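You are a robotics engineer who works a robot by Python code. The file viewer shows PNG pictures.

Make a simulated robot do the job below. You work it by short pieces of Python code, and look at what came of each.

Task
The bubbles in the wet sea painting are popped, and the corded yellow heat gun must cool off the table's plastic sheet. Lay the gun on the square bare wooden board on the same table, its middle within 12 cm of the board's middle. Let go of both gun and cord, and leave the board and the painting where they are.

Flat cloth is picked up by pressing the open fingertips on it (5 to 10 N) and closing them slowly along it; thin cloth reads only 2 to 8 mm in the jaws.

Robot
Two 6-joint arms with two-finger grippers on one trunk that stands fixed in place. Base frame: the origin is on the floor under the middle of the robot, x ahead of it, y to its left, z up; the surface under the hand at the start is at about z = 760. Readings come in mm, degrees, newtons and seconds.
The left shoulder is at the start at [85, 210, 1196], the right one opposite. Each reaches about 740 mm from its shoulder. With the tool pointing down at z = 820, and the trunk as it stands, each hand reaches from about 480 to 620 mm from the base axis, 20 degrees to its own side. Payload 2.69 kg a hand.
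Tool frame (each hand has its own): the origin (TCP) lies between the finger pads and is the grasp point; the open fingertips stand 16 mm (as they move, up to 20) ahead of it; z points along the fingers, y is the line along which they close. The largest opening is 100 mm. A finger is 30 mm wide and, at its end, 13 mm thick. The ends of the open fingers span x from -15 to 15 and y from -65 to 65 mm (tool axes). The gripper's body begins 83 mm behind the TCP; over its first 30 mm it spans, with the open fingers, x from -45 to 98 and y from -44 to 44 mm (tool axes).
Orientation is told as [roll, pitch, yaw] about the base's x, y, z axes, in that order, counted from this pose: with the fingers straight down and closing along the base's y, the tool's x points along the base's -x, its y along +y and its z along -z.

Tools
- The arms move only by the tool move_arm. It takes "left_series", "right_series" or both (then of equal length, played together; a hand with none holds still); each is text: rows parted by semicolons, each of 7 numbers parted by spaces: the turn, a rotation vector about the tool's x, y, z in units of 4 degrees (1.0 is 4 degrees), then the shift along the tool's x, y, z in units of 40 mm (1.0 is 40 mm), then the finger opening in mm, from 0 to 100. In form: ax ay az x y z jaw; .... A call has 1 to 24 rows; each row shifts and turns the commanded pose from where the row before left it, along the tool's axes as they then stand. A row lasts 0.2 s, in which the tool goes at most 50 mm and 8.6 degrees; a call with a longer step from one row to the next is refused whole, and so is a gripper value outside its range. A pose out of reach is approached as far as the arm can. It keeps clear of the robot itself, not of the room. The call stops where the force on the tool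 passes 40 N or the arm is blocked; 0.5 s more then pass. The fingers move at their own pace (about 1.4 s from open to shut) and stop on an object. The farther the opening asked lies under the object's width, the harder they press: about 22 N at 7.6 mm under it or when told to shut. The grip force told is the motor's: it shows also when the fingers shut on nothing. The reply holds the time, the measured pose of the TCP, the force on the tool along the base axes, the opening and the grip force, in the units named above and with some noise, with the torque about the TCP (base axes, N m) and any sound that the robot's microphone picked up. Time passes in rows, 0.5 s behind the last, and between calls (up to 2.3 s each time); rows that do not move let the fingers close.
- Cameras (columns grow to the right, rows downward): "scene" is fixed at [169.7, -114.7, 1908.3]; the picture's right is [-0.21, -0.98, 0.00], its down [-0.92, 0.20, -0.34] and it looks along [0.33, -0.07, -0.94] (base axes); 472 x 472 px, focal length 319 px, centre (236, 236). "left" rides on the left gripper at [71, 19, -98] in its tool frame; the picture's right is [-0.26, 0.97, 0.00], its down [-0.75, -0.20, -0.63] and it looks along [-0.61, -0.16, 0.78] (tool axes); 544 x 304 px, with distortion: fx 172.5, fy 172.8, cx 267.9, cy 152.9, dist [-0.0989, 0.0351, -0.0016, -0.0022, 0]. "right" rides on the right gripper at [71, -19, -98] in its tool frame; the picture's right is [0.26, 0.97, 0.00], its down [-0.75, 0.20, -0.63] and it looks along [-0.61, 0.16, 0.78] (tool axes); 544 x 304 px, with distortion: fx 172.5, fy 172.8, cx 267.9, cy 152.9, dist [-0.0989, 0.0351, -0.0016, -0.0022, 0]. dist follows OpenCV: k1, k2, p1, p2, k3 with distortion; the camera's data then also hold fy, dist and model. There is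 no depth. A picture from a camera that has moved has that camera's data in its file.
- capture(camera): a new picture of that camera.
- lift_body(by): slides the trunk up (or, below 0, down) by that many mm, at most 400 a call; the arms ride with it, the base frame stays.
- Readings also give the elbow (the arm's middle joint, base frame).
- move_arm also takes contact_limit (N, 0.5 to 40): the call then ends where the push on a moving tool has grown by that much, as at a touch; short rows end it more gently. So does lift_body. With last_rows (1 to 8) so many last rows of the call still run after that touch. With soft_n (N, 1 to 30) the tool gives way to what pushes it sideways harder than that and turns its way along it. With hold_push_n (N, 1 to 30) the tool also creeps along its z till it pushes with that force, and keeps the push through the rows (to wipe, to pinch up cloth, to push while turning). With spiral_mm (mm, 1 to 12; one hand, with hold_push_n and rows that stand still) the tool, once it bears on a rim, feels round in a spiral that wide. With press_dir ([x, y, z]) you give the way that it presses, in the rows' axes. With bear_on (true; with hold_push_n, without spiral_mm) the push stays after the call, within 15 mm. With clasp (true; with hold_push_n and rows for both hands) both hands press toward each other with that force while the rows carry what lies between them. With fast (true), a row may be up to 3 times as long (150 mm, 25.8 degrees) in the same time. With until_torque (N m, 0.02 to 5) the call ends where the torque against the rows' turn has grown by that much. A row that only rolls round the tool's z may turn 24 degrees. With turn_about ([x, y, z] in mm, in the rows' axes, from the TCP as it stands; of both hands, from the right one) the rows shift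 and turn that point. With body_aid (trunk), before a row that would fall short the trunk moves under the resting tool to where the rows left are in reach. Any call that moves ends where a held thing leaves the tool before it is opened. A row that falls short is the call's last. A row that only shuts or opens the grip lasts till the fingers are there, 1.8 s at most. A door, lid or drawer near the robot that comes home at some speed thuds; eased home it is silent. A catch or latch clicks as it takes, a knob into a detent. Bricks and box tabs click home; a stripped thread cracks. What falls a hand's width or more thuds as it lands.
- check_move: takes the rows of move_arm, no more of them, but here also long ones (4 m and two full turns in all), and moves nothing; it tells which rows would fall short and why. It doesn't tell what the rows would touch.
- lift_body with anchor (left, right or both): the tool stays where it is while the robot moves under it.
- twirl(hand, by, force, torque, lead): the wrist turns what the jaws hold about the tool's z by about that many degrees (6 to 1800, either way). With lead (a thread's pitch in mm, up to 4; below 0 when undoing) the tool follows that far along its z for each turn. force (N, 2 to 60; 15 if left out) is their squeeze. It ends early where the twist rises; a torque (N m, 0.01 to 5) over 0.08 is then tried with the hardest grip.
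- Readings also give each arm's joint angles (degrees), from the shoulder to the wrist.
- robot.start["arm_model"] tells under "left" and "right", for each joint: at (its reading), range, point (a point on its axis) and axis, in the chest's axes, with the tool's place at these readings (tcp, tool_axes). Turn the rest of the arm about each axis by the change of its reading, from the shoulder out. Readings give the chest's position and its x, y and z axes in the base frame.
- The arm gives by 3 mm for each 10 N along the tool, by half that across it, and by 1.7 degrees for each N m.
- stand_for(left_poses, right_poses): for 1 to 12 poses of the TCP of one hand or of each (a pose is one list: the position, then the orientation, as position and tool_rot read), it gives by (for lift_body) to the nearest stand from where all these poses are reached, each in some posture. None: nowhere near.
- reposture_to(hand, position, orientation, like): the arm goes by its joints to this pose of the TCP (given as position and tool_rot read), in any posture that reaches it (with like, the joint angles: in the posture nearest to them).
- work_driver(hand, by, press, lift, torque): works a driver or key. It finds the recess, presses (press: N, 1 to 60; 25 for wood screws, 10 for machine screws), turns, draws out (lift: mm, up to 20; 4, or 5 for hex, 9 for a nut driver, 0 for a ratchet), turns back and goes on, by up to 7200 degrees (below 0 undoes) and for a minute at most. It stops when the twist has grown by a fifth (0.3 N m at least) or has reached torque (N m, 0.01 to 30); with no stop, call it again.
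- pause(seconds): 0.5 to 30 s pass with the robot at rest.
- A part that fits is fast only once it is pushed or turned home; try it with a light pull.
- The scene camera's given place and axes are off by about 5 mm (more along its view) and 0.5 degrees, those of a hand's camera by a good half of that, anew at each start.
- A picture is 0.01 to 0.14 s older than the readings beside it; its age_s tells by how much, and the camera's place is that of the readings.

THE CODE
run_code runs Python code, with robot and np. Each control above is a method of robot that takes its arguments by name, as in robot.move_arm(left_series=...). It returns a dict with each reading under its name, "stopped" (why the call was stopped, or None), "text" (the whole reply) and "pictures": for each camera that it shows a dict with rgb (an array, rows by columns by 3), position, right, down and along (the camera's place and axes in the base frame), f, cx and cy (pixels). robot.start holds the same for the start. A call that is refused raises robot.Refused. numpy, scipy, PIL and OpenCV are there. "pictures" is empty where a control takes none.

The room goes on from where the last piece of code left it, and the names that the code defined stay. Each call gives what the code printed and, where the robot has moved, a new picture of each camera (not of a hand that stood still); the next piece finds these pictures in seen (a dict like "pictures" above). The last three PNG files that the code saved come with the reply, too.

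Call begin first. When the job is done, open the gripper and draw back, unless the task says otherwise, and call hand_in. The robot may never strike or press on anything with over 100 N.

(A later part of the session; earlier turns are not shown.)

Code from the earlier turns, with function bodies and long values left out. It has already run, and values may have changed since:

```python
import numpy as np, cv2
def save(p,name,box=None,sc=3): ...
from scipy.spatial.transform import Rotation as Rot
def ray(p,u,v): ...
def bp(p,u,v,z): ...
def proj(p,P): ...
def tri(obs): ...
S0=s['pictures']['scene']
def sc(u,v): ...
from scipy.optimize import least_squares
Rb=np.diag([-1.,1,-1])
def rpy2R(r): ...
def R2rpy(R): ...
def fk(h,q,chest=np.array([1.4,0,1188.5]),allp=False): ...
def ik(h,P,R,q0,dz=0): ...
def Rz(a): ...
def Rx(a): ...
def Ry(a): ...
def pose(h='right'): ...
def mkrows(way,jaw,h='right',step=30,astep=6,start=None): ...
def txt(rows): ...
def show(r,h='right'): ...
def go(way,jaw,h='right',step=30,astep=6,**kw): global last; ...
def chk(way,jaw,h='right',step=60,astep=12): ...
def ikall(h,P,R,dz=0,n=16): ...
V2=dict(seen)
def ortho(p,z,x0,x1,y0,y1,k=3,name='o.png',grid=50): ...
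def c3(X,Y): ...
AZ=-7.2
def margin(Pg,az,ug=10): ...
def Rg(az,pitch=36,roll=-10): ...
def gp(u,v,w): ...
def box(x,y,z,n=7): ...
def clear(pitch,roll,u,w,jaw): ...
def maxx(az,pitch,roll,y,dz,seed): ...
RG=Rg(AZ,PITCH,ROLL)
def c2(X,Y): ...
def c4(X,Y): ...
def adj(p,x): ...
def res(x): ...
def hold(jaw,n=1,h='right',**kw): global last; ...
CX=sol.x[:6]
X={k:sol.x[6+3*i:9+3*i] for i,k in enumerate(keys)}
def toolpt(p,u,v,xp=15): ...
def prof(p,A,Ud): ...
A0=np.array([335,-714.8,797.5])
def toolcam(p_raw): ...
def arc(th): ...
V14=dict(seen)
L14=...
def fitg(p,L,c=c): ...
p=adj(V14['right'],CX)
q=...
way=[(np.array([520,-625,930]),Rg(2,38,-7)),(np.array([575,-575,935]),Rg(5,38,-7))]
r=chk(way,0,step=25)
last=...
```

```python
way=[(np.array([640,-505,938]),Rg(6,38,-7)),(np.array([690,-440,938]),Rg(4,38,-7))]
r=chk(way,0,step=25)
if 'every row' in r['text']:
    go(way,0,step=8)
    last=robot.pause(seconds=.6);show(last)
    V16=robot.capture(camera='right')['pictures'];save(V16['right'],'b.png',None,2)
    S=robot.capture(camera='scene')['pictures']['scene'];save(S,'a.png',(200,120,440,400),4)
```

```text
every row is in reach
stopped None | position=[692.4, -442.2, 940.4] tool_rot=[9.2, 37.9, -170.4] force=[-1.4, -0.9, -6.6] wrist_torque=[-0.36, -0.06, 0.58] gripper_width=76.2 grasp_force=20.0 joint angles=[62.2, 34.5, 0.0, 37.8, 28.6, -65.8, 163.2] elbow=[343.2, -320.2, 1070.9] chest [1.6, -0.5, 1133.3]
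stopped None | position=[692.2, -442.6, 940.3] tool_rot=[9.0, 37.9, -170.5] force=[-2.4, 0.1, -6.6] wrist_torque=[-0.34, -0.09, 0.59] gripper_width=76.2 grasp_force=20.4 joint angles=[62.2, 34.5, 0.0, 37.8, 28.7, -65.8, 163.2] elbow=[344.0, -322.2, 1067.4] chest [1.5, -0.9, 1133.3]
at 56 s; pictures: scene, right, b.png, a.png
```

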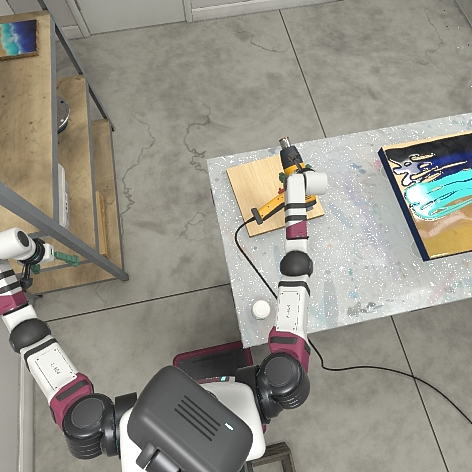

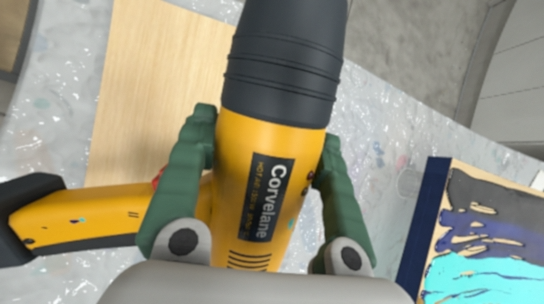

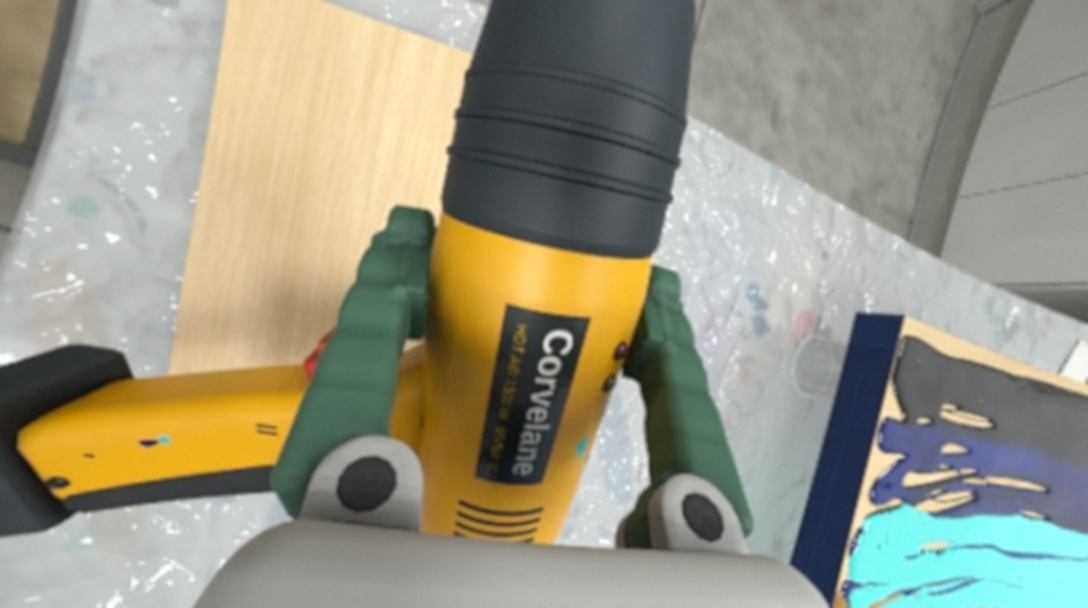

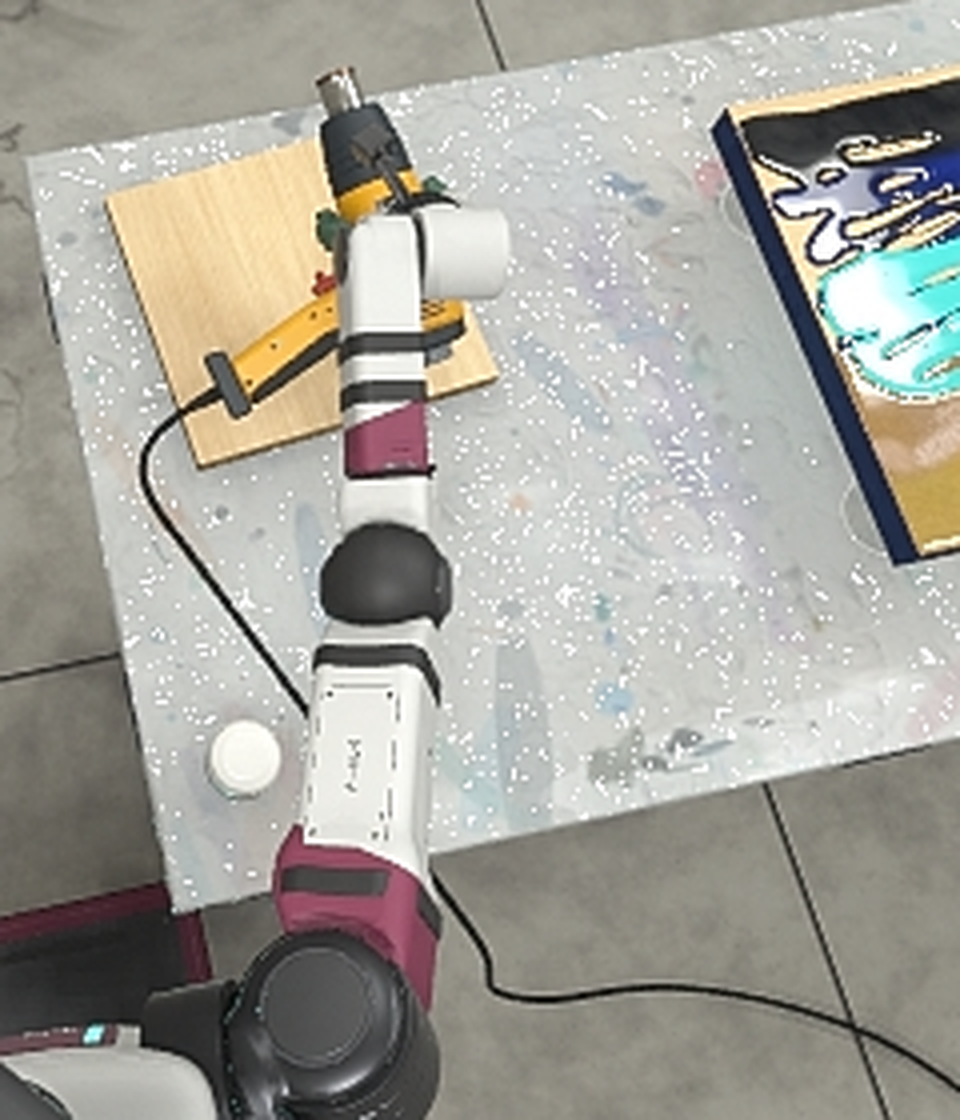

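```python
q=np.array(last['right_joint angles'])
way=[(np.array([715,-440,1000]),Rg(3,46,-4)),(np.array([725,-445,1060]),Rg(2,50,-2))]
for P1,R1 in way:
    q,e=ik('right',P1,R1,q,-55);print(q.round(),round(e,1))
r=chk(way,0,step=25)
if 'every row' in r['text']:
    go(way,0,step=9,astep=1.5)
    last=robot.pause(seconds=.6);show(last)
    V17=robot.capture(camera='right')['pictures'];save(V17['right'],'b.png',None,2)
```

```text
[ 69.  37.   0.  33.  34. -62. 162.] 0.0
[ 81.  39.   0.  19.  36. -58. 158.] 1.6
every row is in reach
stopped None | position=[722.7, -446.8, 1060.0] tool_rot=[3.6, 49.9, -174.9] force=[-1.4, -0.1, -7.8] wrist_torque=[-0.52, -0.13, 0.56] gripper_width=76.2 grasp_force=19.6 joint angles=[80.4, 39.2, 0.0, 20.0, 35.7, -58.9, 157.6] elbow=[358.5, -319.4, 1162.8] chest [1.3, -0.5, 1133.3]
stopped None | position=[723.5, -447.9, 1058.8] tool_rot=[3.6, 49.9, -175.0] force=[-1.9, -0.9, -8.1] wrist_torque=[-0.47, -0.09, 0.59] gripper_width=76.2 grasp_force=19.6 joint angles=[80.4, 39.2, 0.0, 20.1, 35.7, -58.9, 157.7] elbow=[358.5, -319.4, 1162.8] chest [1.6, -1.0, 1133.3]
at 61 s; pictures: scene, right, b.png
```

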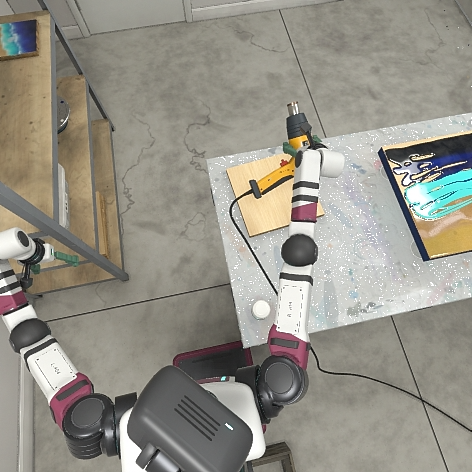

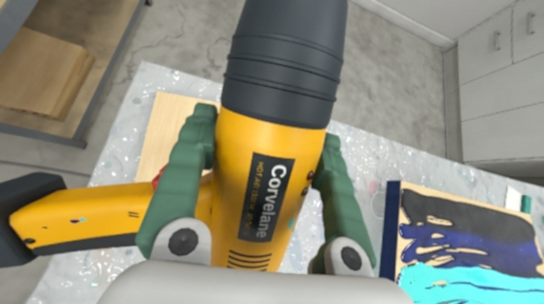

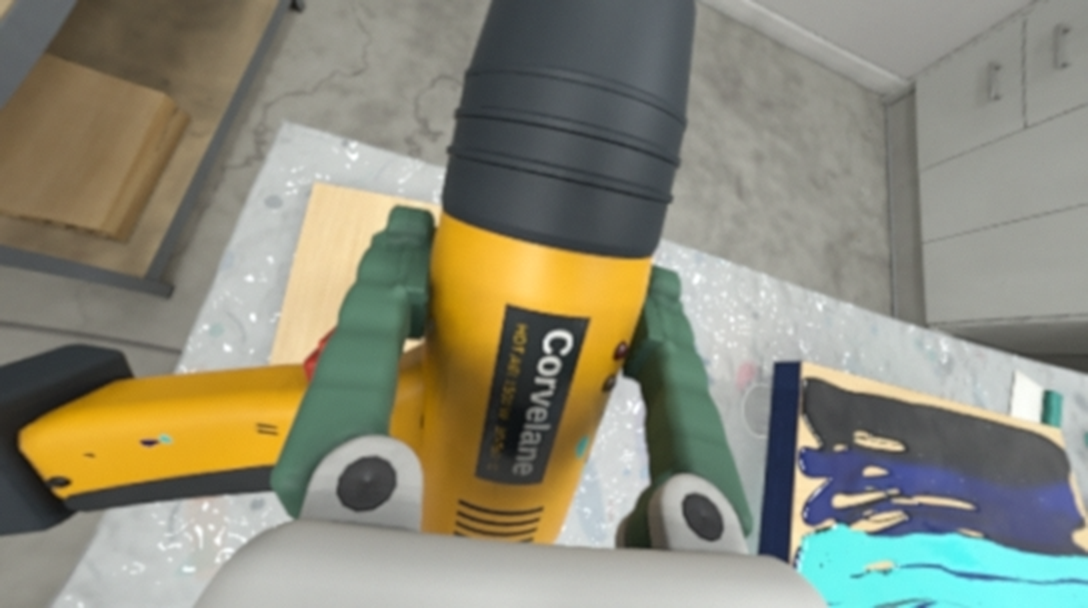

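```python
last=robot.lift_body(by=-125);show(last);show(last,'left')
dz=last['chest position'][2]-1188.5
q=np.array(last['right_joint angles'])
for az in (-3,0,2):
  for x in (690,696,702):
    for z in (895,818):
        q1,e=ik('right',np.array([x,-452,z]),Rg(az,38,-3.5),[65,33,0,35,27,-67,164],dz);print(az,x,z,q1.round(),round(e,1))
```

```text
stopped None | position=[723.2, -446.7, 936.7] tool_rot=[2.8, 50.0, -176.4] force=[-1.0, 0.0, -7.1] wrist_torque=[-0.24, -0.1, 0.16] gripper_width=76.2 grasp_force=20.3 joint angles=[80.2, 39.1, 0.0, 20.1, 35.5, -58.6, 158.7] elbow=[356.4, -315.8, 1040.0] chest [-0.3, -0.1, 1010.3]
stopped None | position=[531.7, 382.6, 814.4] tool_rot=[0.1, -0.1, 0.0] force=[0.1, 0.6, 0.1] wrist_torque=[-0.02, -0.07, 0.0] gripper_width=99.9 grasp_force=0.1 joint angles=[54.2, 46.4, 0.0, 53.8, -144.2, 115.0, 169.2] elbow=[303.7, 383.5, 940.4] chest [-0.3, -0.1, 1010.3]
-3 690 895 [ 72.  38.   0.  34.  27. -73. 170.] 0.0
-3 690 818 [ 65.  35.   0.  32.  28. -64. 169.] 0.0
-3 696 895 [ 80.  37.   0.  18.  26. -65. 165.] 0.2
-3 696 818 [ 72.  34.   0.  18.  28. -57. 165.] 1.0
-3 702 895 [ 80.  37.   0.  18.  26. -65. 166.] 5.0
-3 702 818 [ 72.  34.   0.  18.  27. -57. 165.] 5.9
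0 690 895 [ 73.  38.   0.  31.  29. -72. 166.] 0.0
0 690 818 [ 66.  36.   0.  29.  30. -63. 164.] 0.0
0 696 895 [ 79.  38.   0.  18.  28. -66. 162.] 1.8
0 696 818 [ 71.  35.   0.  18.  30. -58. 161.] 2.6
0 702 895 [ 79.  37.   0.  18.  28. -65. 162.] 6.6
0 702 818 [ 71.  35.   0.  18.  30. -57. 161.] 7.4
2 690 895 [ 75.  39.   0.  28.  31. -71. 162.] 0.0
2 690 818 [ 68.  36.   0.  26.  32. -62. 160.] 0.0
2 696 895 [ 79.  38.   0.  19.  30. -67. 159.] 3.1
2 696 818 [ 71.  36.   0.  19.  32. -59. 158.] 3.9
2 702 895 [ 79.  38.   0.  19.  30. -66. 159.] 7.8
2 702 818 [ 71.  35.   0.  19.  32. -58. 158.] 8.7
at 63 s; pictures: scene, right, left
```

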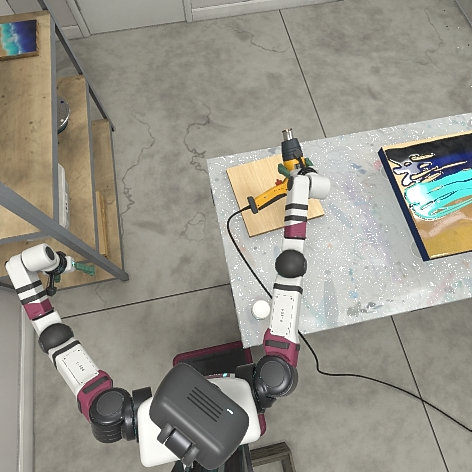

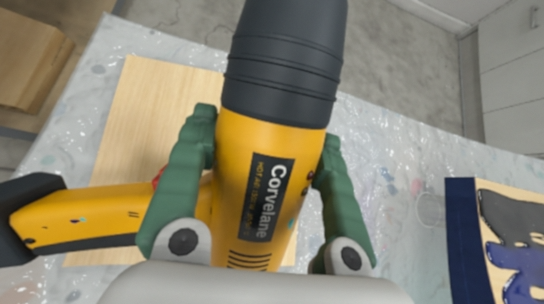

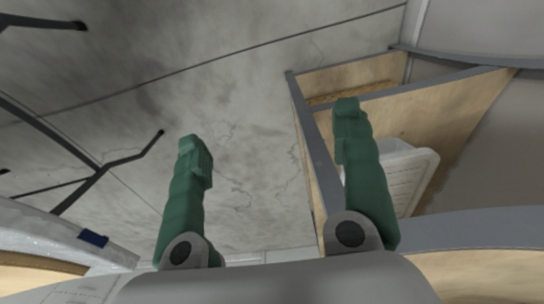

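```python
V18=dict(seen);p=adj(V18['right'],CX)
for z in (772,777): print(z,[bp(p,*uv,z) for uv in [(127,55),(63,266),(294.5,265)]])
RP=Rg(-2.5,40,-4)
for x in (698,701,704):
    for z in (890,818):
        q1,e=ik('right',np.array([x,-450,z]),RP,[65,33,0,35,27,-67,164],dz);print(x,z,q1.round(),round(e,1))
way=[(np.array([699,-450,890]),RP)]
r=chk(way+[(np.array([700,-450,818]),RP)],0,step=20)
if 'every row' in r['text']:
    go(way,0,step=6,astep=1.2)
    last=robot.pause(seconds=.6);show(last)
    V19=robot.capture(camera='right')['pictures'];save(V19['right'],'b.png',None,2)
    T=fitg(V19['right'],L14)
```

```text
772 [array([ 857.5, -217.3,  772. ]), array([ 545.6, -248.2,  772. ]), array([ 577.2, -563.8,  772. ])]
777 [array([ 854.6, -220.9,  777. ]), array([ 548.2, -251.3,  777. ]), array([ 579.2, -561.3,  777. ])]
698 890 [ 71.  37.   0.  33.  27. -70. 169.] 0.0
698 818 [ 66.  34.   0.  29.  28. -60. 168.] 0.0
701 890 [ 74.  37.   0.  27.  27. -67. 167.] 0.0
701 818 [ 70.  34.   0.  20.  28. -56. 165.] 0.0
704 890 [ 79.  36.   0.  18.  26. -62. 165.] 0.8
704 818 [ 71.  34.   0.  18.  28. -55. 164.] 2.4
every row is in reach
stopped None | position=[699.4, -449.7, 888.0] tool_rot=[5.3, 40.0, -179.2] force=[-0.9, 0.3, -6.2] wrist_torque=[-0.21, -0.1, 0.16] gripper_width=76.2 grasp_force=19.9 joint angles=[71.5, 36.8, 0.0, 32.6, 26.8, -69.1, 169.2] elbow=[353.4, -317.6, 994.5] chest [1.5, -0.4, 1010.6]
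stopped None | position=[699.5, -449.7, 888.0] tool_rot=[5.3, 40.0, -179.2] force=[-0.8, -1.0, -6.1] wrist_torque=[-0.23, -0.08, 0.13] gripper_width=76.2 grasp_force=20.5 joint angles=[71.5, 36.8, 0.0, 32.7, 26.8, -69.1, 169.2] elbow=[353.4, -317.6, 994.5] chest [1.5, -0.5, 1010.6]
roll,pitch,az [ -1.6 -23.2   2.4] err 1.5 origin in tool [-2.5 -1.  -4.5]
noz [ 820.6 -443.1  943.8] rear low [ 609.4 -453.   815.1] foot rear low [ 600.2 -265.3  805.4] foot front low [ 652.5 -261.1  827.8]
at 66 s; pictures: scene, right, b.png
```

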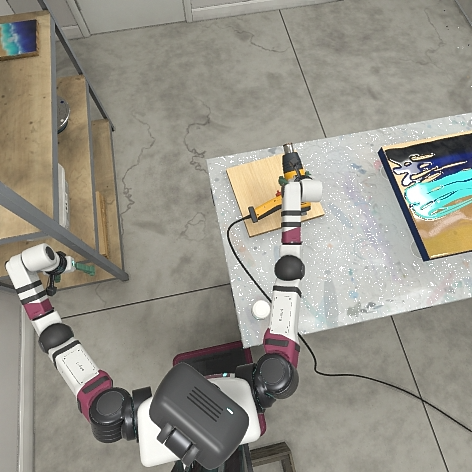

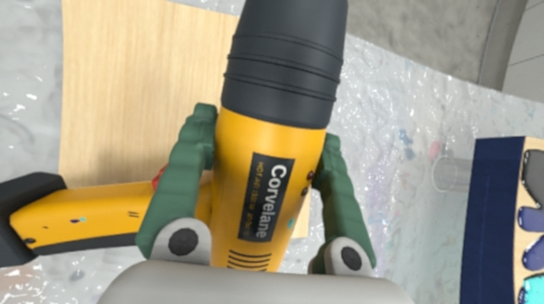

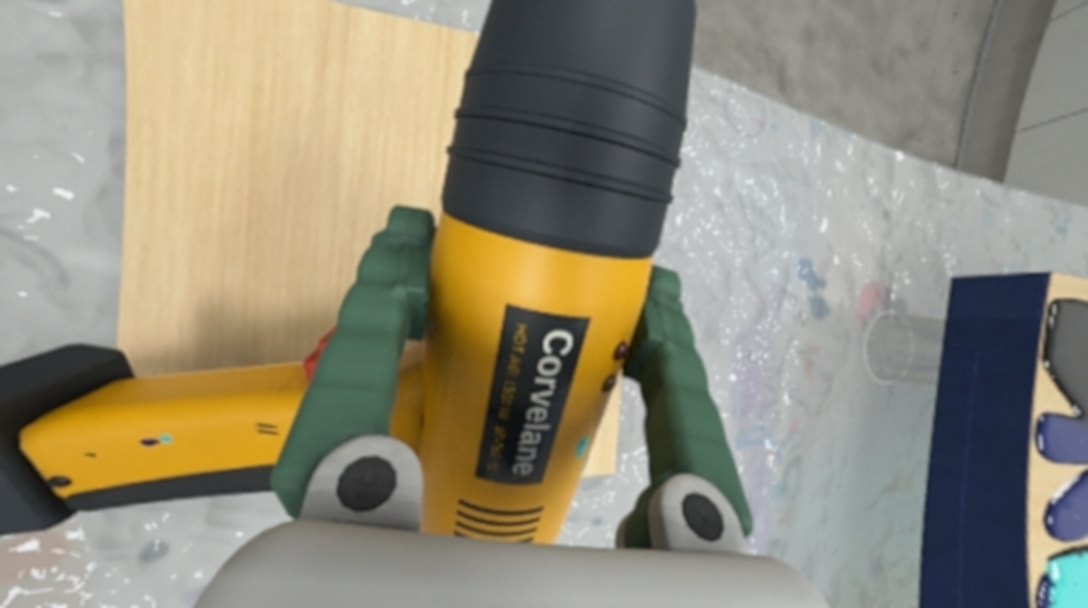

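```python
go([(np.array([697,-454,858]),RP)],0,step=4,contact_limit=6)
if not last['stopped']:
    go([(np.array([699.5,-454,832]),RP)],0,step=3,contact_limit=7)
last=robot.pause(seconds=.6);show(last)
V20=robot.capture(camera='right')['pictures'];save(V20['right'],'b.png',None,2)
```

```text
stopped None | position=[694.6, -454.5, 857.4] tool_rot=[4.7, 39.7, -179.5] force=[0.3, -0.6, -5.6] wrist_torque=[0.1, 0.11, 0.06] gripper_width=75.7 grasp_force=19.5 joint angles=[67.1, 36.5, 0.0, 34.9, 28.2, -67.2, 169.4] elbow=[348.1, -322.8, 973.5] chest [1.4, -0.4, 1010.7]
stopped None | position=[699.8, -454.3, 833.2] tool_rot=[5.8, 39.7, -178.4] force=[-1.2, 0.4, -3.2] wrist_torque=[-0.15, 0.16, 0.14] gripper_width=75.7 grasp_force=19.2 joint angles=[68.9, 35.0, 0.0, 26.2, 27.8, -60.6, 166.0] elbow=[353.5, -312.6, 978.0] chest [1.1, -0.1, 1010.7]
stopped None | position=[699.9, -454.3, 832.9] tool_rot=[5.8, 39.8, -178.3] force=[0.7, -0.3, -2.6] wrist_torque=[-0.12, 0.15, 0.16] gripper_width=75.7 grasp_force=19.7 joint angles=[68.7, 35.0, 0.0, 26.4, 27.8, -60.5, 166.1] elbow=[353.5, -312.6, 978.0] chest [1.1, -0.1, 1010.7]
at 71 s; pictures: scene, right, b.png
```

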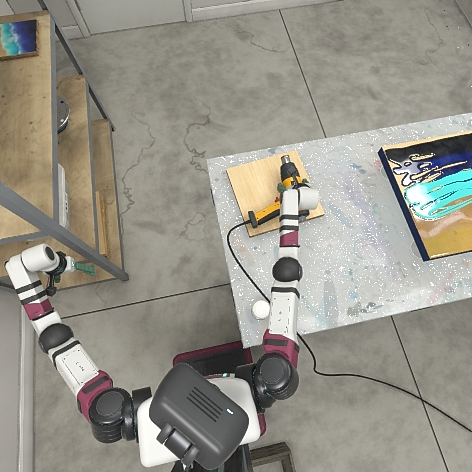

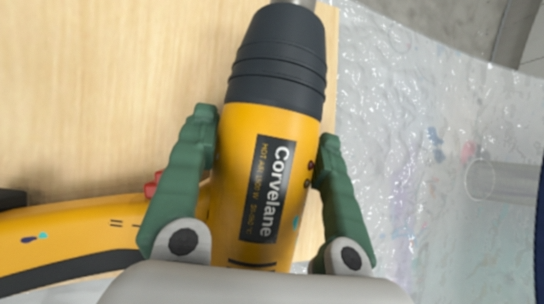

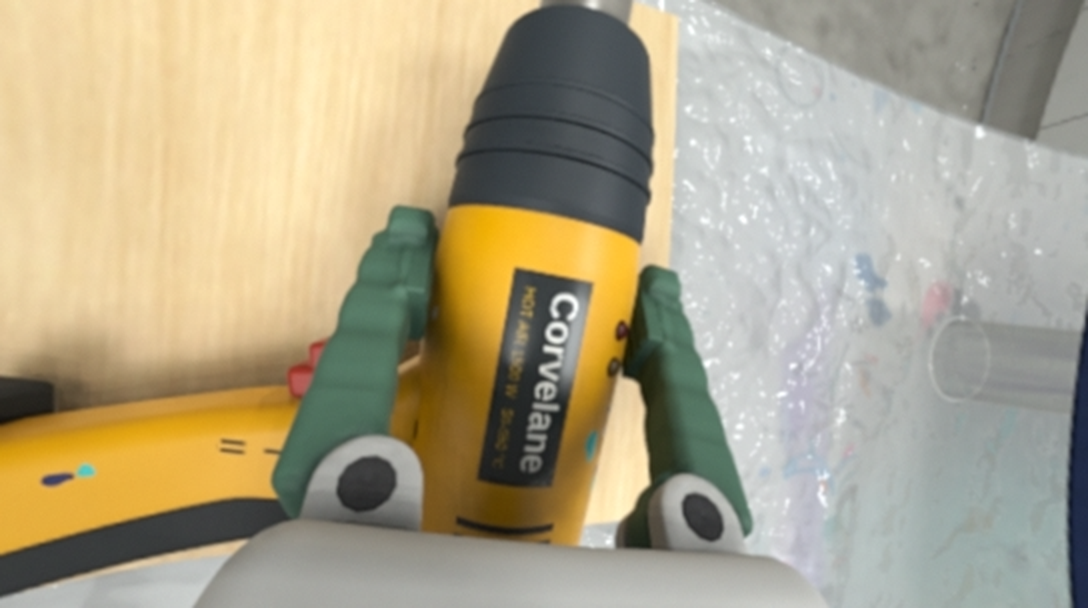

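```python
L20=dict(l3=(515,268),l4=(593,282),l1=(552,486),l2=(479,480),d2=(622,330),d1=(614,367),II=(232,446),cy=(86,470))
T=fitg(V20['right'],L20)
p=adj(V20['right'],CX);print(bp(p,*c2(679,17),777),bp(p,*c2(100,558),777),bp(p,*c2(600,524),777))
go([(np.array([700,-454,820]),RP)],0,step=2,contact_limit=5)
last=robot.pause(seconds=.6);show(last)
V21=robot.capture(camera='right')['pictures'];save(V21['right'],'b.png',None,2)
```

```text
roll,pitch,az [ 0.3 -6.4  0.2] err 0.6 origin in tool [-5.1 -2.3 -1.7]
noz [ 831.1 -451.5  845.9] rear low [ 591.5 -452.2  784. ] foot rear low [ 586.  -264.2  781.5] foot front low [ 642.6 -262.   787.8]
[ 893.  -529.2  777. ] [ 558.9 -297.1  777. ] [ 574.4 -529.7  777. ]
stopped stopped in row 7 (right hand): the force on the tool changed by as much as was asked; the commanded pose now lies on the row's line, as far along as the tool got | position=[699.7, -453.8, 824.0] tool_rot=[5.9, 39.7, -178.4] force=[-1.5, -0.8, -3.4] wrist_torque=[-0.22, 0.0, 0.23] gripper_width=75.7 grasp_force=18.7 joint angles=[71.7, 34.6, 0.0, 18.3, 28.1, -55.9, 163.4] elbow=[358.1, -307.6, 993.5] chest [-0.4, -0.2, 1010.3]
stopped None | position=[699.8, -452.7, 823.5] tool_rot=[5.9, 39.6, -178.4] force=[-1.6, -1.7, -3.2] wrist_torque=[-0.28, 0.06, 0.28] gripper_width=75.7 grasp_force=19.1 joint angles=[71.9, 34.5, 0.0, 18.1, 28.0, -55.8, 163.5] elbow=[358.2, -306.1, 989.6] chest [-0.2, -0.4, 1010.3]
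at 73 s; pictures: scene, right, b.png
```

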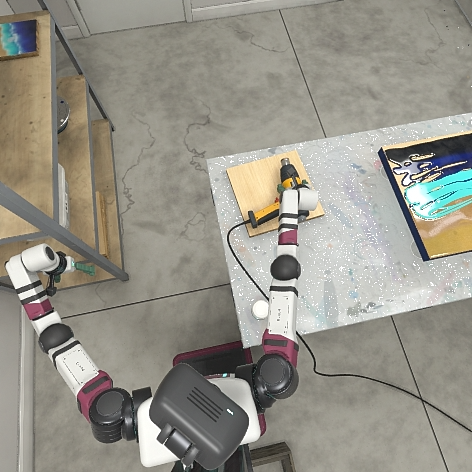

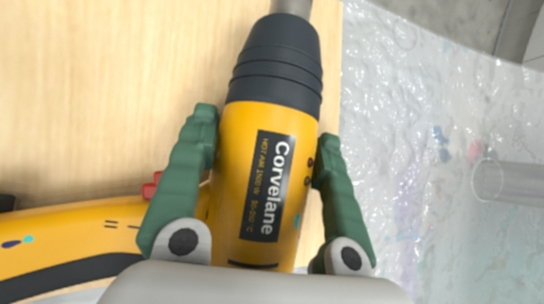

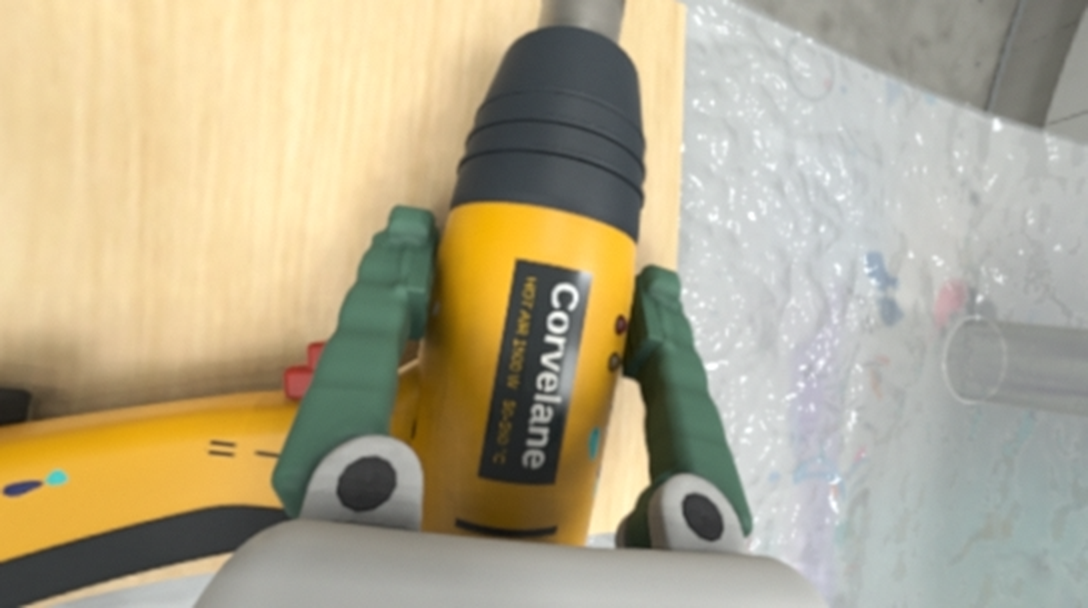

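```python
L21=dict(l3=(517,260),l4=(592,273),l1=(555,484),l2=(479,478),d2=(621,325),d1=(614,361),II=(222,448),cy=(56,479))
T=fitg(V21['right'],L21)
P,R=pose()
go([(P+[-1.5,0,-4],R)],0,step=1,contact_limit=5)
last=robot.pause(seconds=1);show(last)
V22=robot.capture(camera='right')['pictures'];save(V22['right'],'b.png',None,2)
```

```text
roll,pitch,az [ 0.6 -0.8 -0.8] err 1.1 origin in tool [-6.8  1.4 -2.2]
noz [ 830.  -455.9  822.8] rear low [ 585.5 -452.2  784.5] foot rear low [ 583.1 -264.1  783.5] foot front low [ 640.2 -262.9  784.3]
stopped stopped in row 5 (right hand): the force on the tool changed by as much as was asked; the commanded pose now lies on the row's line, as far along as the tool got | position=[699.1, -452.5, 824.4] tool_rot=[5.6, 39.7, -178.7] force=[-0.8, 0.9, -2.7] wrist_torque=[-0.18, 0.05, 0.2] gripper_width=75.7 grasp_force=18.9 joint angles=[69.0, 34.6, 0.0, 24.3, 27.8, -58.9, 165.7] elbow=[355.2, -311.7, 977.2] chest [0.8, 1.3, 1008.8]
stopped None | position=[698.7, -454.1, 825.8] tool_rot=[5.6, 39.7, -178.7] force=[-0.6, -0.2, -4.0] wrist_torque=[-0.17, 0.01, 0.2] gripper_width=75.7 grasp_force=19.0 joint angles=[70.1, 34.6, 0.0, 22.2, 27.8, -57.8, 165.0] elbow=[355.1, -310.0, 985.1] chest [0.9, 1.1, 1008.8]
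at 76 s; pictures: scene, b.png
```

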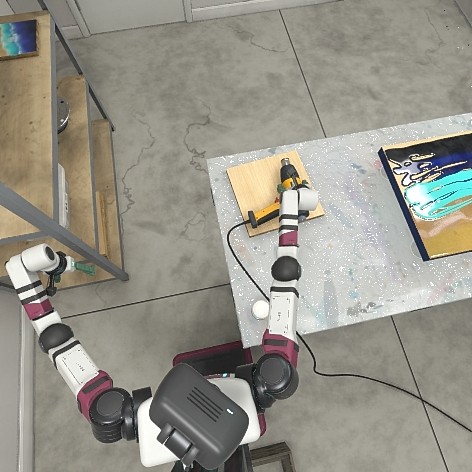

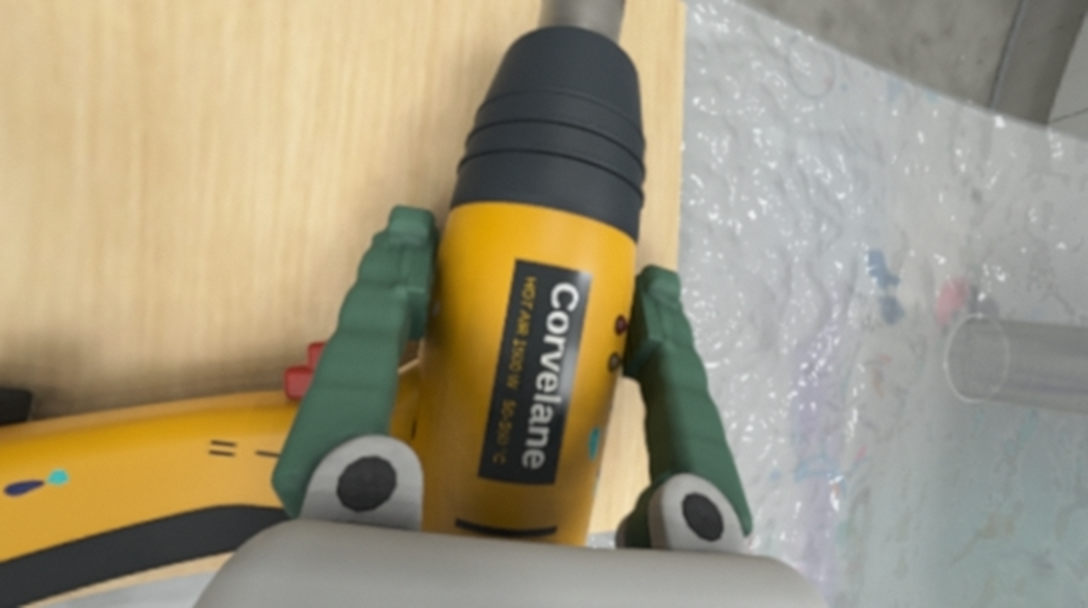

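```python
hold(84);hold(84,3)
last=robot.pause(seconds=2);show(last)
V23=robot.capture(camera='right')['pictures'];save(V23['right'],'b.png',None,2)
```

```text
stopped None | position=[698.5, -454.0, 826.2] tool_rot=[5.6, 40.2, -178.9] force=[0.7, 0.2, 2.3] wrist_torque=[0.04, -0.01, 0.04] gripper_width=84.8 grasp_force=1.6 joint angles=[69.4, 34.7, 0.0, 23.1, 28.1, -57.8, 165.3] elbow=[351.2, -312.3, 980.1] chest [0.2, 0.2, 1010.6]
stopped None | position=[698.5, -454.0, 826.1] tool_rot=[5.5, 40.1, -179.0] force=[1.0, -0.1, 2.5] wrist_torque=[0.01, 0.02, 0.06] gripper_width=84.8 grasp_force=1.5 joint angles=[69.4, 34.7, 0.0, 23.0, 28.1, -57.8, 165.3] elbow=[351.2, -312.3, 980.1] chest [0.3, 0.3, 1010.6]
stopped None | position=[698.3, -454.2, 826.0] tool_rot=[5.5, 40.1, -179.0] force=[2.4, 1.1, 2.6] wrist_torque=[0.04, 0.04, 0.08] gripper_width=84.8 grasp_force=1.4 joint angles=[69.4, 34.7, 0.0, 23.0, 28.1, -57.8, 165.3] elbow=[351.2, -312.3, 980.1] chest [0.3, 0.3, 1010.5]
at 80 s; pictures: scene, right, b.png
```

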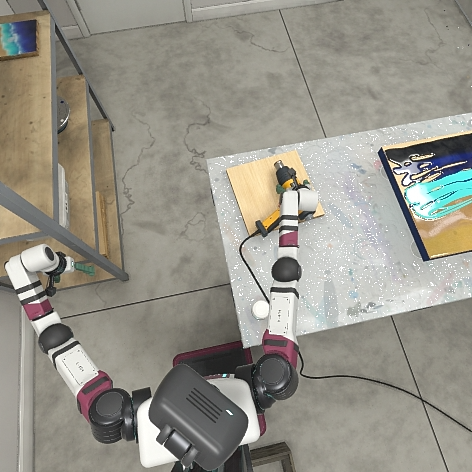

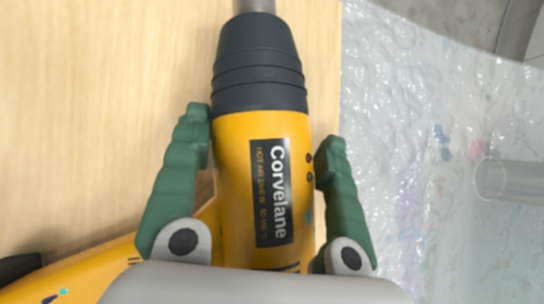

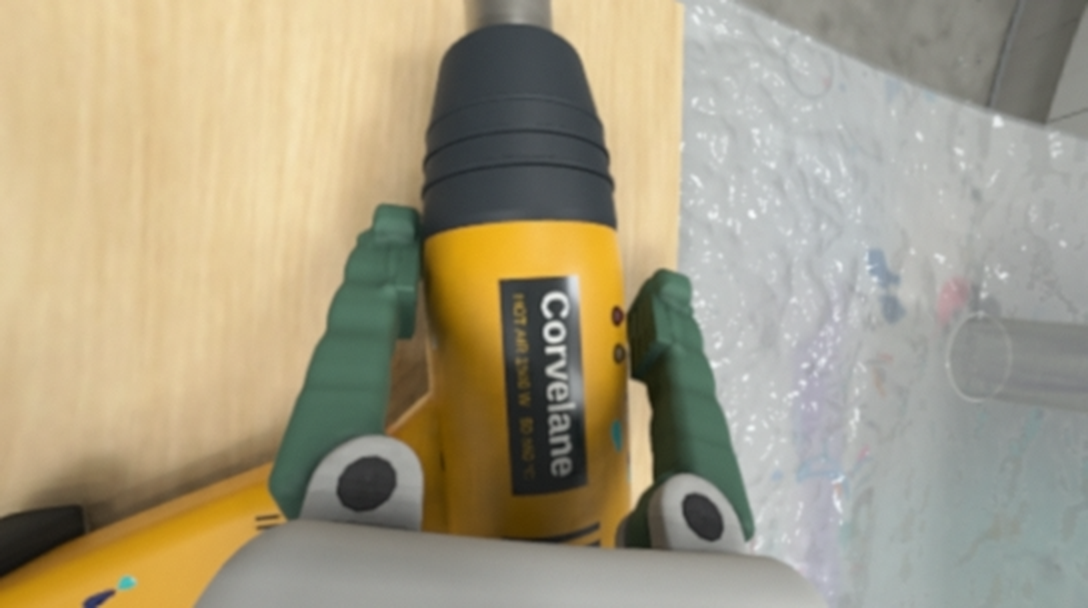

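```python
V23=dict(seen)
L23=dict(l3=(499,280),l4=(579,275),l1=(588,486),l2=(513,496),d2=(617,315),d1=(619,353),II=(268,521),cy=(127,583))
T=fitg(V23['right'],L23)
save(V23['scene'],'a.png',(200,120,440,400),4)
ortho(V23['scene'],790,450,920,-600,-120,2,'o.png')
```

```text
roll,pitch,az [ 0.2 -1.6 12.7] err 1.0 origin in tool [-8.5 -1.9 -1.6]
noz [ 824.4 -422.1  825.3] rear low [ 586.5 -475.8  783.6] foot rear low [ 540.1 -293.5  781.2] foot front low [ 595.3 -279.   782.8]
at 80 s; pictures: a.png, o.png
```

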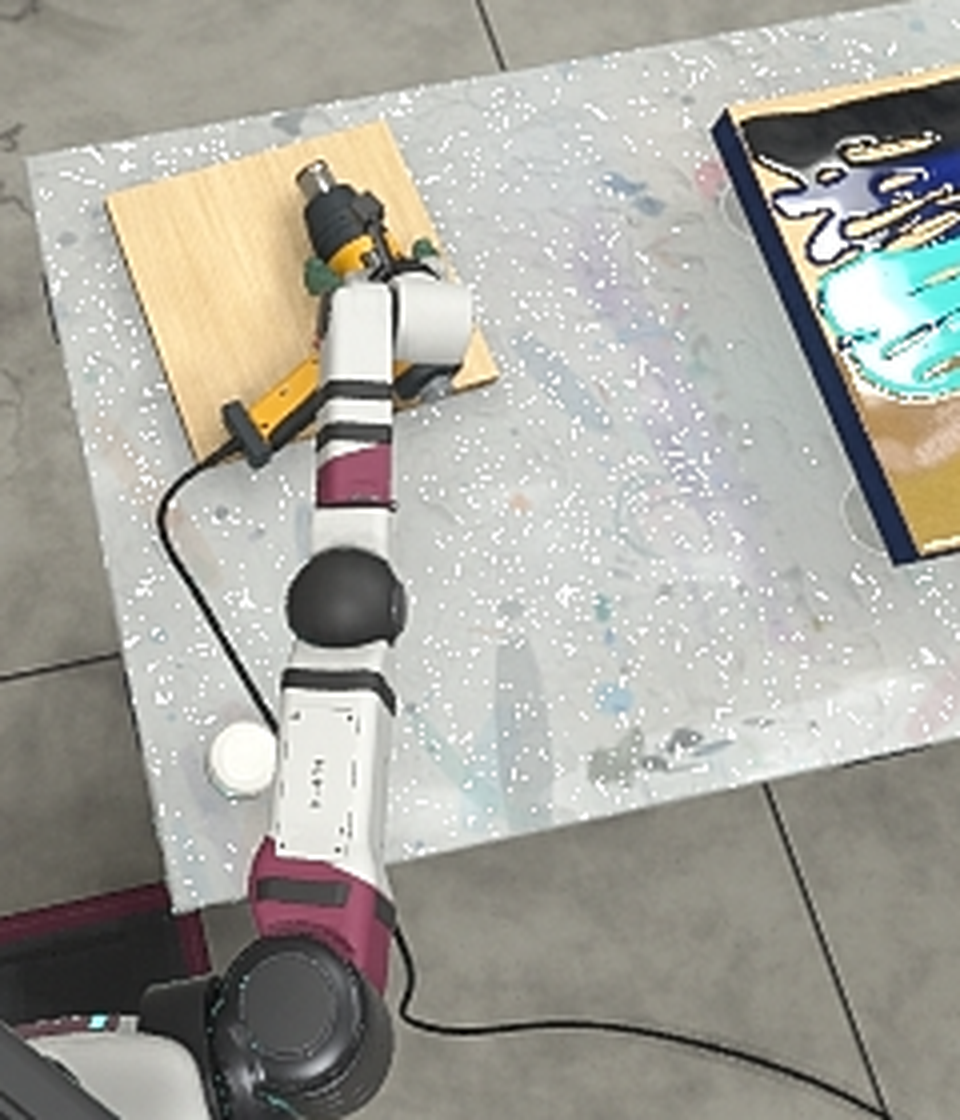

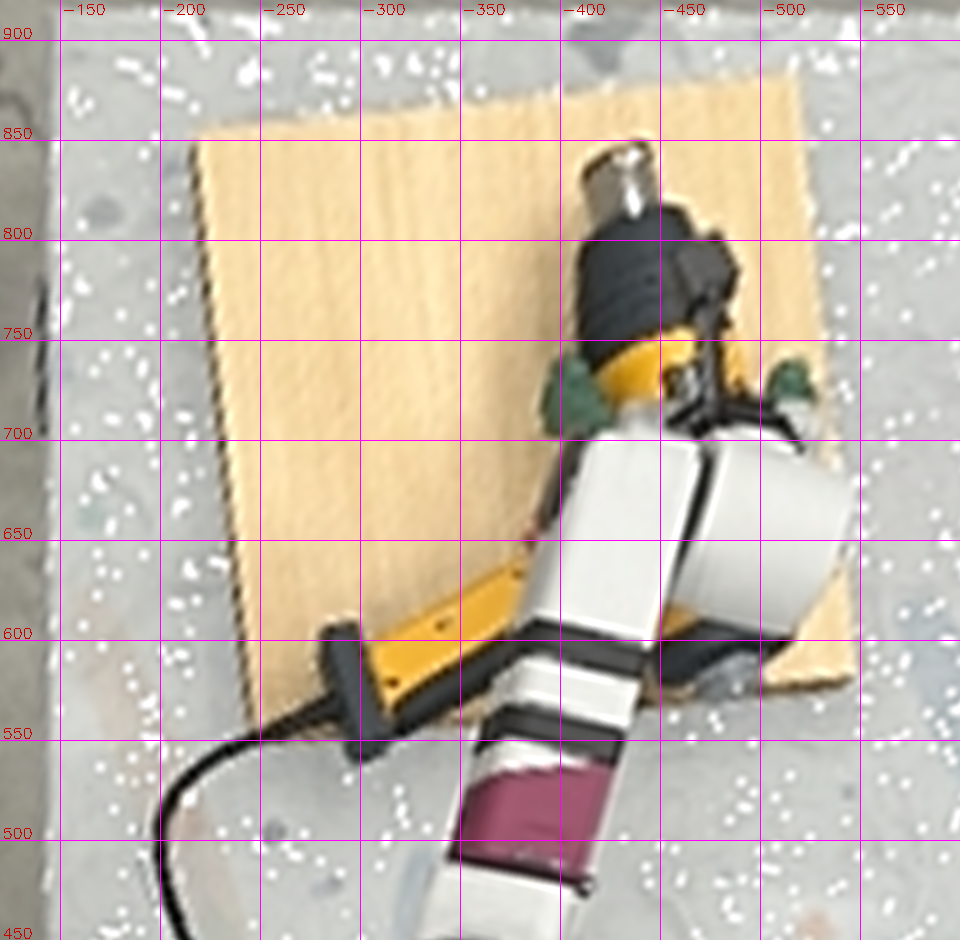

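```python
dz=last['chest position'][2]-1188.5
q=np.array(last['right_joint angles'])
for P1,az,ro in [((696,-450,824.5),-2,-4),((690,-437,824.5),8,-4),((682,-420,824.5),20,-4),((672,-402,824.5),32,-4),((672,-402,824.5),32,-10)]:
    q,e=ik('right',np.array(P1),Rg(az,40,ro),q,dz);print(P1,az,q.round(),round(e,1))
def Rh(az,p=32,roll=0): return Rz(az-90)@Rx(roll)@Ry(-p)@Rb
for d in (-178,-130):
    q=np.array([50,50,0,80,30,-90,40.])
    for O_,az in [((667,-406),33),((700,-400),45),((740,-395),60),((775,-388),75),((798,-384),86)]:
        H=np.array([*O_,0])+Rz(az)@[-62,125,0]+[0,0,812]
        q,e=ik('right',H,Rh(az),q,d);print(d,H,az,q.round(),round(e,1),fk('right',q,np.array([1.4,0,1188.5+d]),True)[2][3])
```

```text
(696, -450, 824.5) -2 [ 64.  35.   0.  33.  28. -63. 168.] 0.0
(690, -437, 824.5) 8 [ 62.  37.   0.  39.  37. -67. 159.] 0.0
(682, -420, 824.5) 20 [ 61.  38.   0.  40.  46. -71. 146.] 0.0
(672, -402, 824.5) 32 [ 63.  40.   0.  37.  53. -76. 133.] 0.0
(672, -402, 824.5) 32 [ 56.  39.   0.  51.  49. -75. 138.] 0.0
-178 [ 546.9 -334.9  812. ] 33 [  44.   11.    0.   88.  -17. -115.   54.] 1.1 [ 303.5 -237.1  829.1]
-178 [ 567.8 -355.5  812. ] 45 [  43.   17.    0.   89.   -7. -110.   45.] 0.0 [ 301.9 -266.4  833.8]
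-178 [ 600.7 -386.2  812. ] 60 [  44.   25.    0.   82.    8. -100.   33.] 0.0 [ 303.5 -304.7  852.4]
-178 [ 638.2 -415.5  812. ] 75 [ 50.  32.   0.  67.  21. -87.  16.] 0.0 [ 315.9 -327.6  887.6]
-178 [ 669.  -437.1  812. ] 86 [ 61.  35.   0.  41.  29. -75.  -5.] 0.0 [ 341.2 -325.   943. ]
-130 [ 546.9 -334.9  812. ] 33 [  39.    9.    0.   86.  -18. -108.   56.] 0.0 [ 284.2 -232.   856.2]
-130 [ 567.8 -355.5  812. ] 45 [  39.   15.    0.   85.   -9. -102.   46.] 0.0 [ 283.9 -260.2  860.7]
-130 [ 600.7 -386.2  812. ] 60 [ 40.  23.   0.  79.   5. -92.  33.] 0.0 [ 289.4 -297.6  879.6]
-130 [ 638.2 -415.5  812. ] 75 [ 46.  30.   0.  64.  19. -80.  15.] 0.0 [ 307.1 -321.   916.2]
-130 [ 669.  -437.1  812. ] 86 [ 60.  33.   0.  34.  29. -67.  -7.] 0.0 [ 340.8 -317.5  979.8]
at 80 s; pictures: none, as the robot has not moved
```

```python
for d,p_ in ((0,30),(-40,30),(-80,32),(-100,32)):
    q=np.array([50,50,0,80,30,-90,40.])
    for O_,az in [((667,-406),33),((700,-400),45),((740,-395),60),((775,-388),75),((798,-384),86)]:
        H=np.array([*O_,0])+Rz(az)@[-62,125,0]+[0,0,812]
        q,e=ik('right',H,Rh(az,p_),q,d);print(d,H,az,q.round(),round(e,1),fk('right',q,np.array([1.4,0,1188.5+d]),True)[2][3])
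q=np.array(last['right_joint angles'])
for P1,az,ro in [((690,-437,824.5),8,-4),((682,-420,824.5),20,-4),((675,-404,824.5),32,-4),((680,-404,824.5),32,-10)]:
    q,e=ik('right',np.array(P1),Rg(az,40,ro),q,dz);print(P1,az,q.round(),round(e,1),fk('right',q,np.array([1.4,0,1188.5+dz]),True)[2][3])
```

```text
0 [ 546.9 -334.9  812. ] 33 [ 32.   6.   0.  67. -19. -84.  64.] 0.0 [ 252.8 -223.6  959.2]
0 [ 567.8 -355.5  812. ] 45 [ 32.  10.   0.  66. -12. -78.  51.] 0.0 [ 257.  -246.2  964.6]
0 [ 600.7 -386.2  812. ] 60 [ 36.  17.   0.  57.   1. -68.  34.] 0.0 [ 275.5 -275.5  987. ]
0 [ 638.2 -415.5  812. ] 75 [ 51.  23.   0.  27.  17. -50.   8.] 0.0 [ 324.4 -287.2 1051.5]
0 [ 669.  -437.1  812. ] 86 [ 56.  27.   0.  18.  29. -46. -13.] 31.2 [ 336.4 -296.4 1079.3]
-40 [ 546.9 -334.9  812. ] 33 [ 33.   7.   0.  75. -18. -93.  61.] 0.0 [ 259.4 -227.   924.3]
-40 [ 567.8 -355.5  812. ] 45 [ 33.  12.   0.  74. -10. -86.  49.] 0.0 [ 262.4 -251.3  929.7]
-40 [ 600.7 -386.2  812. ] 60 [ 37.  19.   0.  66.   3. -77.  33.] 0.0 [ 276.7 -283.2  950.7]
-40 [ 638.2 -415.5  812. ] 75 [ 46.  25.   0.  45.  17. -63.  11.] 0.0 [ 310.  -301.1  997.3]
-40 [ 669.  -437.1  812. ] 86 [ 59.  29.   0.  18.  29. -50. -13.] 18.6 [ 343.7 -299.6 1058.8]
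-80 [ 546.9 -334.9  812. ] 33 [ 35.   7.   0.  80. -20. -99.  58.] 0.0 [ 266.7 -226.8  890.1]
-80 [ 567.8 -355.5  812. ] 45 [ 35.  12.   0.  80. -11. -93.  48.] 0.0 [ 267.8 -253.4  894.5]
-80 [ 600.7 -386.2  812. ] 60 [ 37.  20.   0.  73.   3. -83.  33.] 0.0 [ 277.5 -289.1  913.7]
-80 [ 638.2 -415.5  812. ] 75 [ 44.  27.   0.  57.  17. -71.  14.] 0.0 [ 302.  -311.8  952.7]
-80 [ 669.  -437.1  812. ] 86 [ 62.  30.   0.  18.  30. -54. -13.] 4.4 [ 349.  -303.3 1037.5]
-100 [ 546.9 -334.9  812. ] 33 [  36.    8.    0.   83.  -19. -102.   57.] 0.0 [ 273.3 -228.8  875.8]
-100 [ 567.8 -355.5  812. ] 45 [ 36.  13.   0.  83. -10. -97.  47.] 0.0 [ 273.7 -256.1  880.3]
-100 [ 600.7 -386.2  812. ] 60 [ 38.  21.   0.  76.   4. -87.  33.] 0.0 [ 281.8 -292.6  899.3]
-100 [ 638.2 -415.5  812. ] 75 [ 45.  28.   0.  60.  18. -75.  14.] 0.0 [ 303.4 -315.7  937.1]
-100 [ 669.  -437.1  812. ] 86 [ 64.  31.   0.  18.  30. -56. -13.] 0.2 [ 351.8 -304.4 1028.3]
(690, -437, 824.5) 8 [ 62.  37.   0.  39.  37. -67. 159.] 0.0 [ 340.  -331.6  949.5]
(682, -420, 824.5) 20 [ 61.  38.   0.  40.  46. -71. 146.] 0.0 [ 336.3 -339.9  951.5]
(675, -404, 824.5) 32 [ 67.  39.   0.  29.  53. -74. 129.] 0.0 [ 344.1 -336.6  977.9]
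(680, -404, 824.5) 32 [ 60.  38.   0.  44.  49. -73. 134.] 0.0 [ 333.1 -342.   944.3]
at 80 s; pictures: none, as the robot has not moved
```

```python
hold(0);hold(0,2)
way=[(np.array([690,-437,825]),Rg(8,40,-4)),(np.array([683,-420,825]),Rg(20,40,-4)),(np.array([677,-405,825]),Rg(31,40,-6))]
r=chk(way,0,step=20,astep=6)
if 'every row' in r['text']:
    go(way,0,step=4,astep=2,contact_limit=12)
    last=robot.pause(seconds=.6);show(last)
V24=robot.capture(camera='right')['pictures'];save(V24['right'],'b.png',None,2)
S=robot.capture(camera='scene')['pictures']['scene'];ortho(S,790,450,920,-600,-120,2,'o.png')
```

```text
stopped None | position=[699.5, -454.2, 824.9] tool_rot=[5.8, 40.0, -178.2] force=[1.2, -0.4, 2.0] wrist_torque=[0.04, 0.09, 0.29] gripper_width=83.2 grasp_force=16.9 joint angles=[70.3, 34.8, 0.0, 21.4, 28.6, -57.3, 163.9] elbow=[353.6, -312.1, 984.1] chest [0.4, -0.1, 1010.5]
stopped None | position=[699.3, -454.1, 824.9] tool_rot=[5.7, 39.9, -178.2] force=[0.9, -0.9, 2.8] wrist_torque=[0.02, 0.09, 0.32] gripper_width=82.9 grasp_force=21.0 joint angles=[70.3, 34.8, 0.0, 21.4, 28.6, -57.3, 163.8] elbow=[353.6, -312.1, 984.1] chest [0.3, 0.0, 1010.6]
every row is in reach
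stopped None | position=[678.1, -405.9, 825.0] tool_rot=[8.3, 39.7, -144.4] force=[-1.2, -2.1, 3.3] wrist_torque=[-0.2, 0.0, 0.06] gripper_width=78.6 grasp_force=20.5 joint angles=[64.1, 38.9, 0.0, 35.6, 50.4, -73.0, 133.3] elbow=[340.4, -338.5, 962.2] chest [-0.5, -0.7, 1009.7]
stopped None | position=[678.1, -405.8, 825.0] tool_rot=[8.3, 39.7, -144.4] force=[-1.7, -1.8, 4.3] wrist_torque=[-0.25, 0.0, 0.08] gripper_width=78.6 grasp_force=20.4 joint angles=[64.1, 38.9, 0.0, 35.6, 50.4, -73.0, 133.3] elbow=[340.4, -338.5, 962.2] chest [-0.5, -0.7, 1009.7]
at 86 s; pictures: scene, right, b.png, o.png
```

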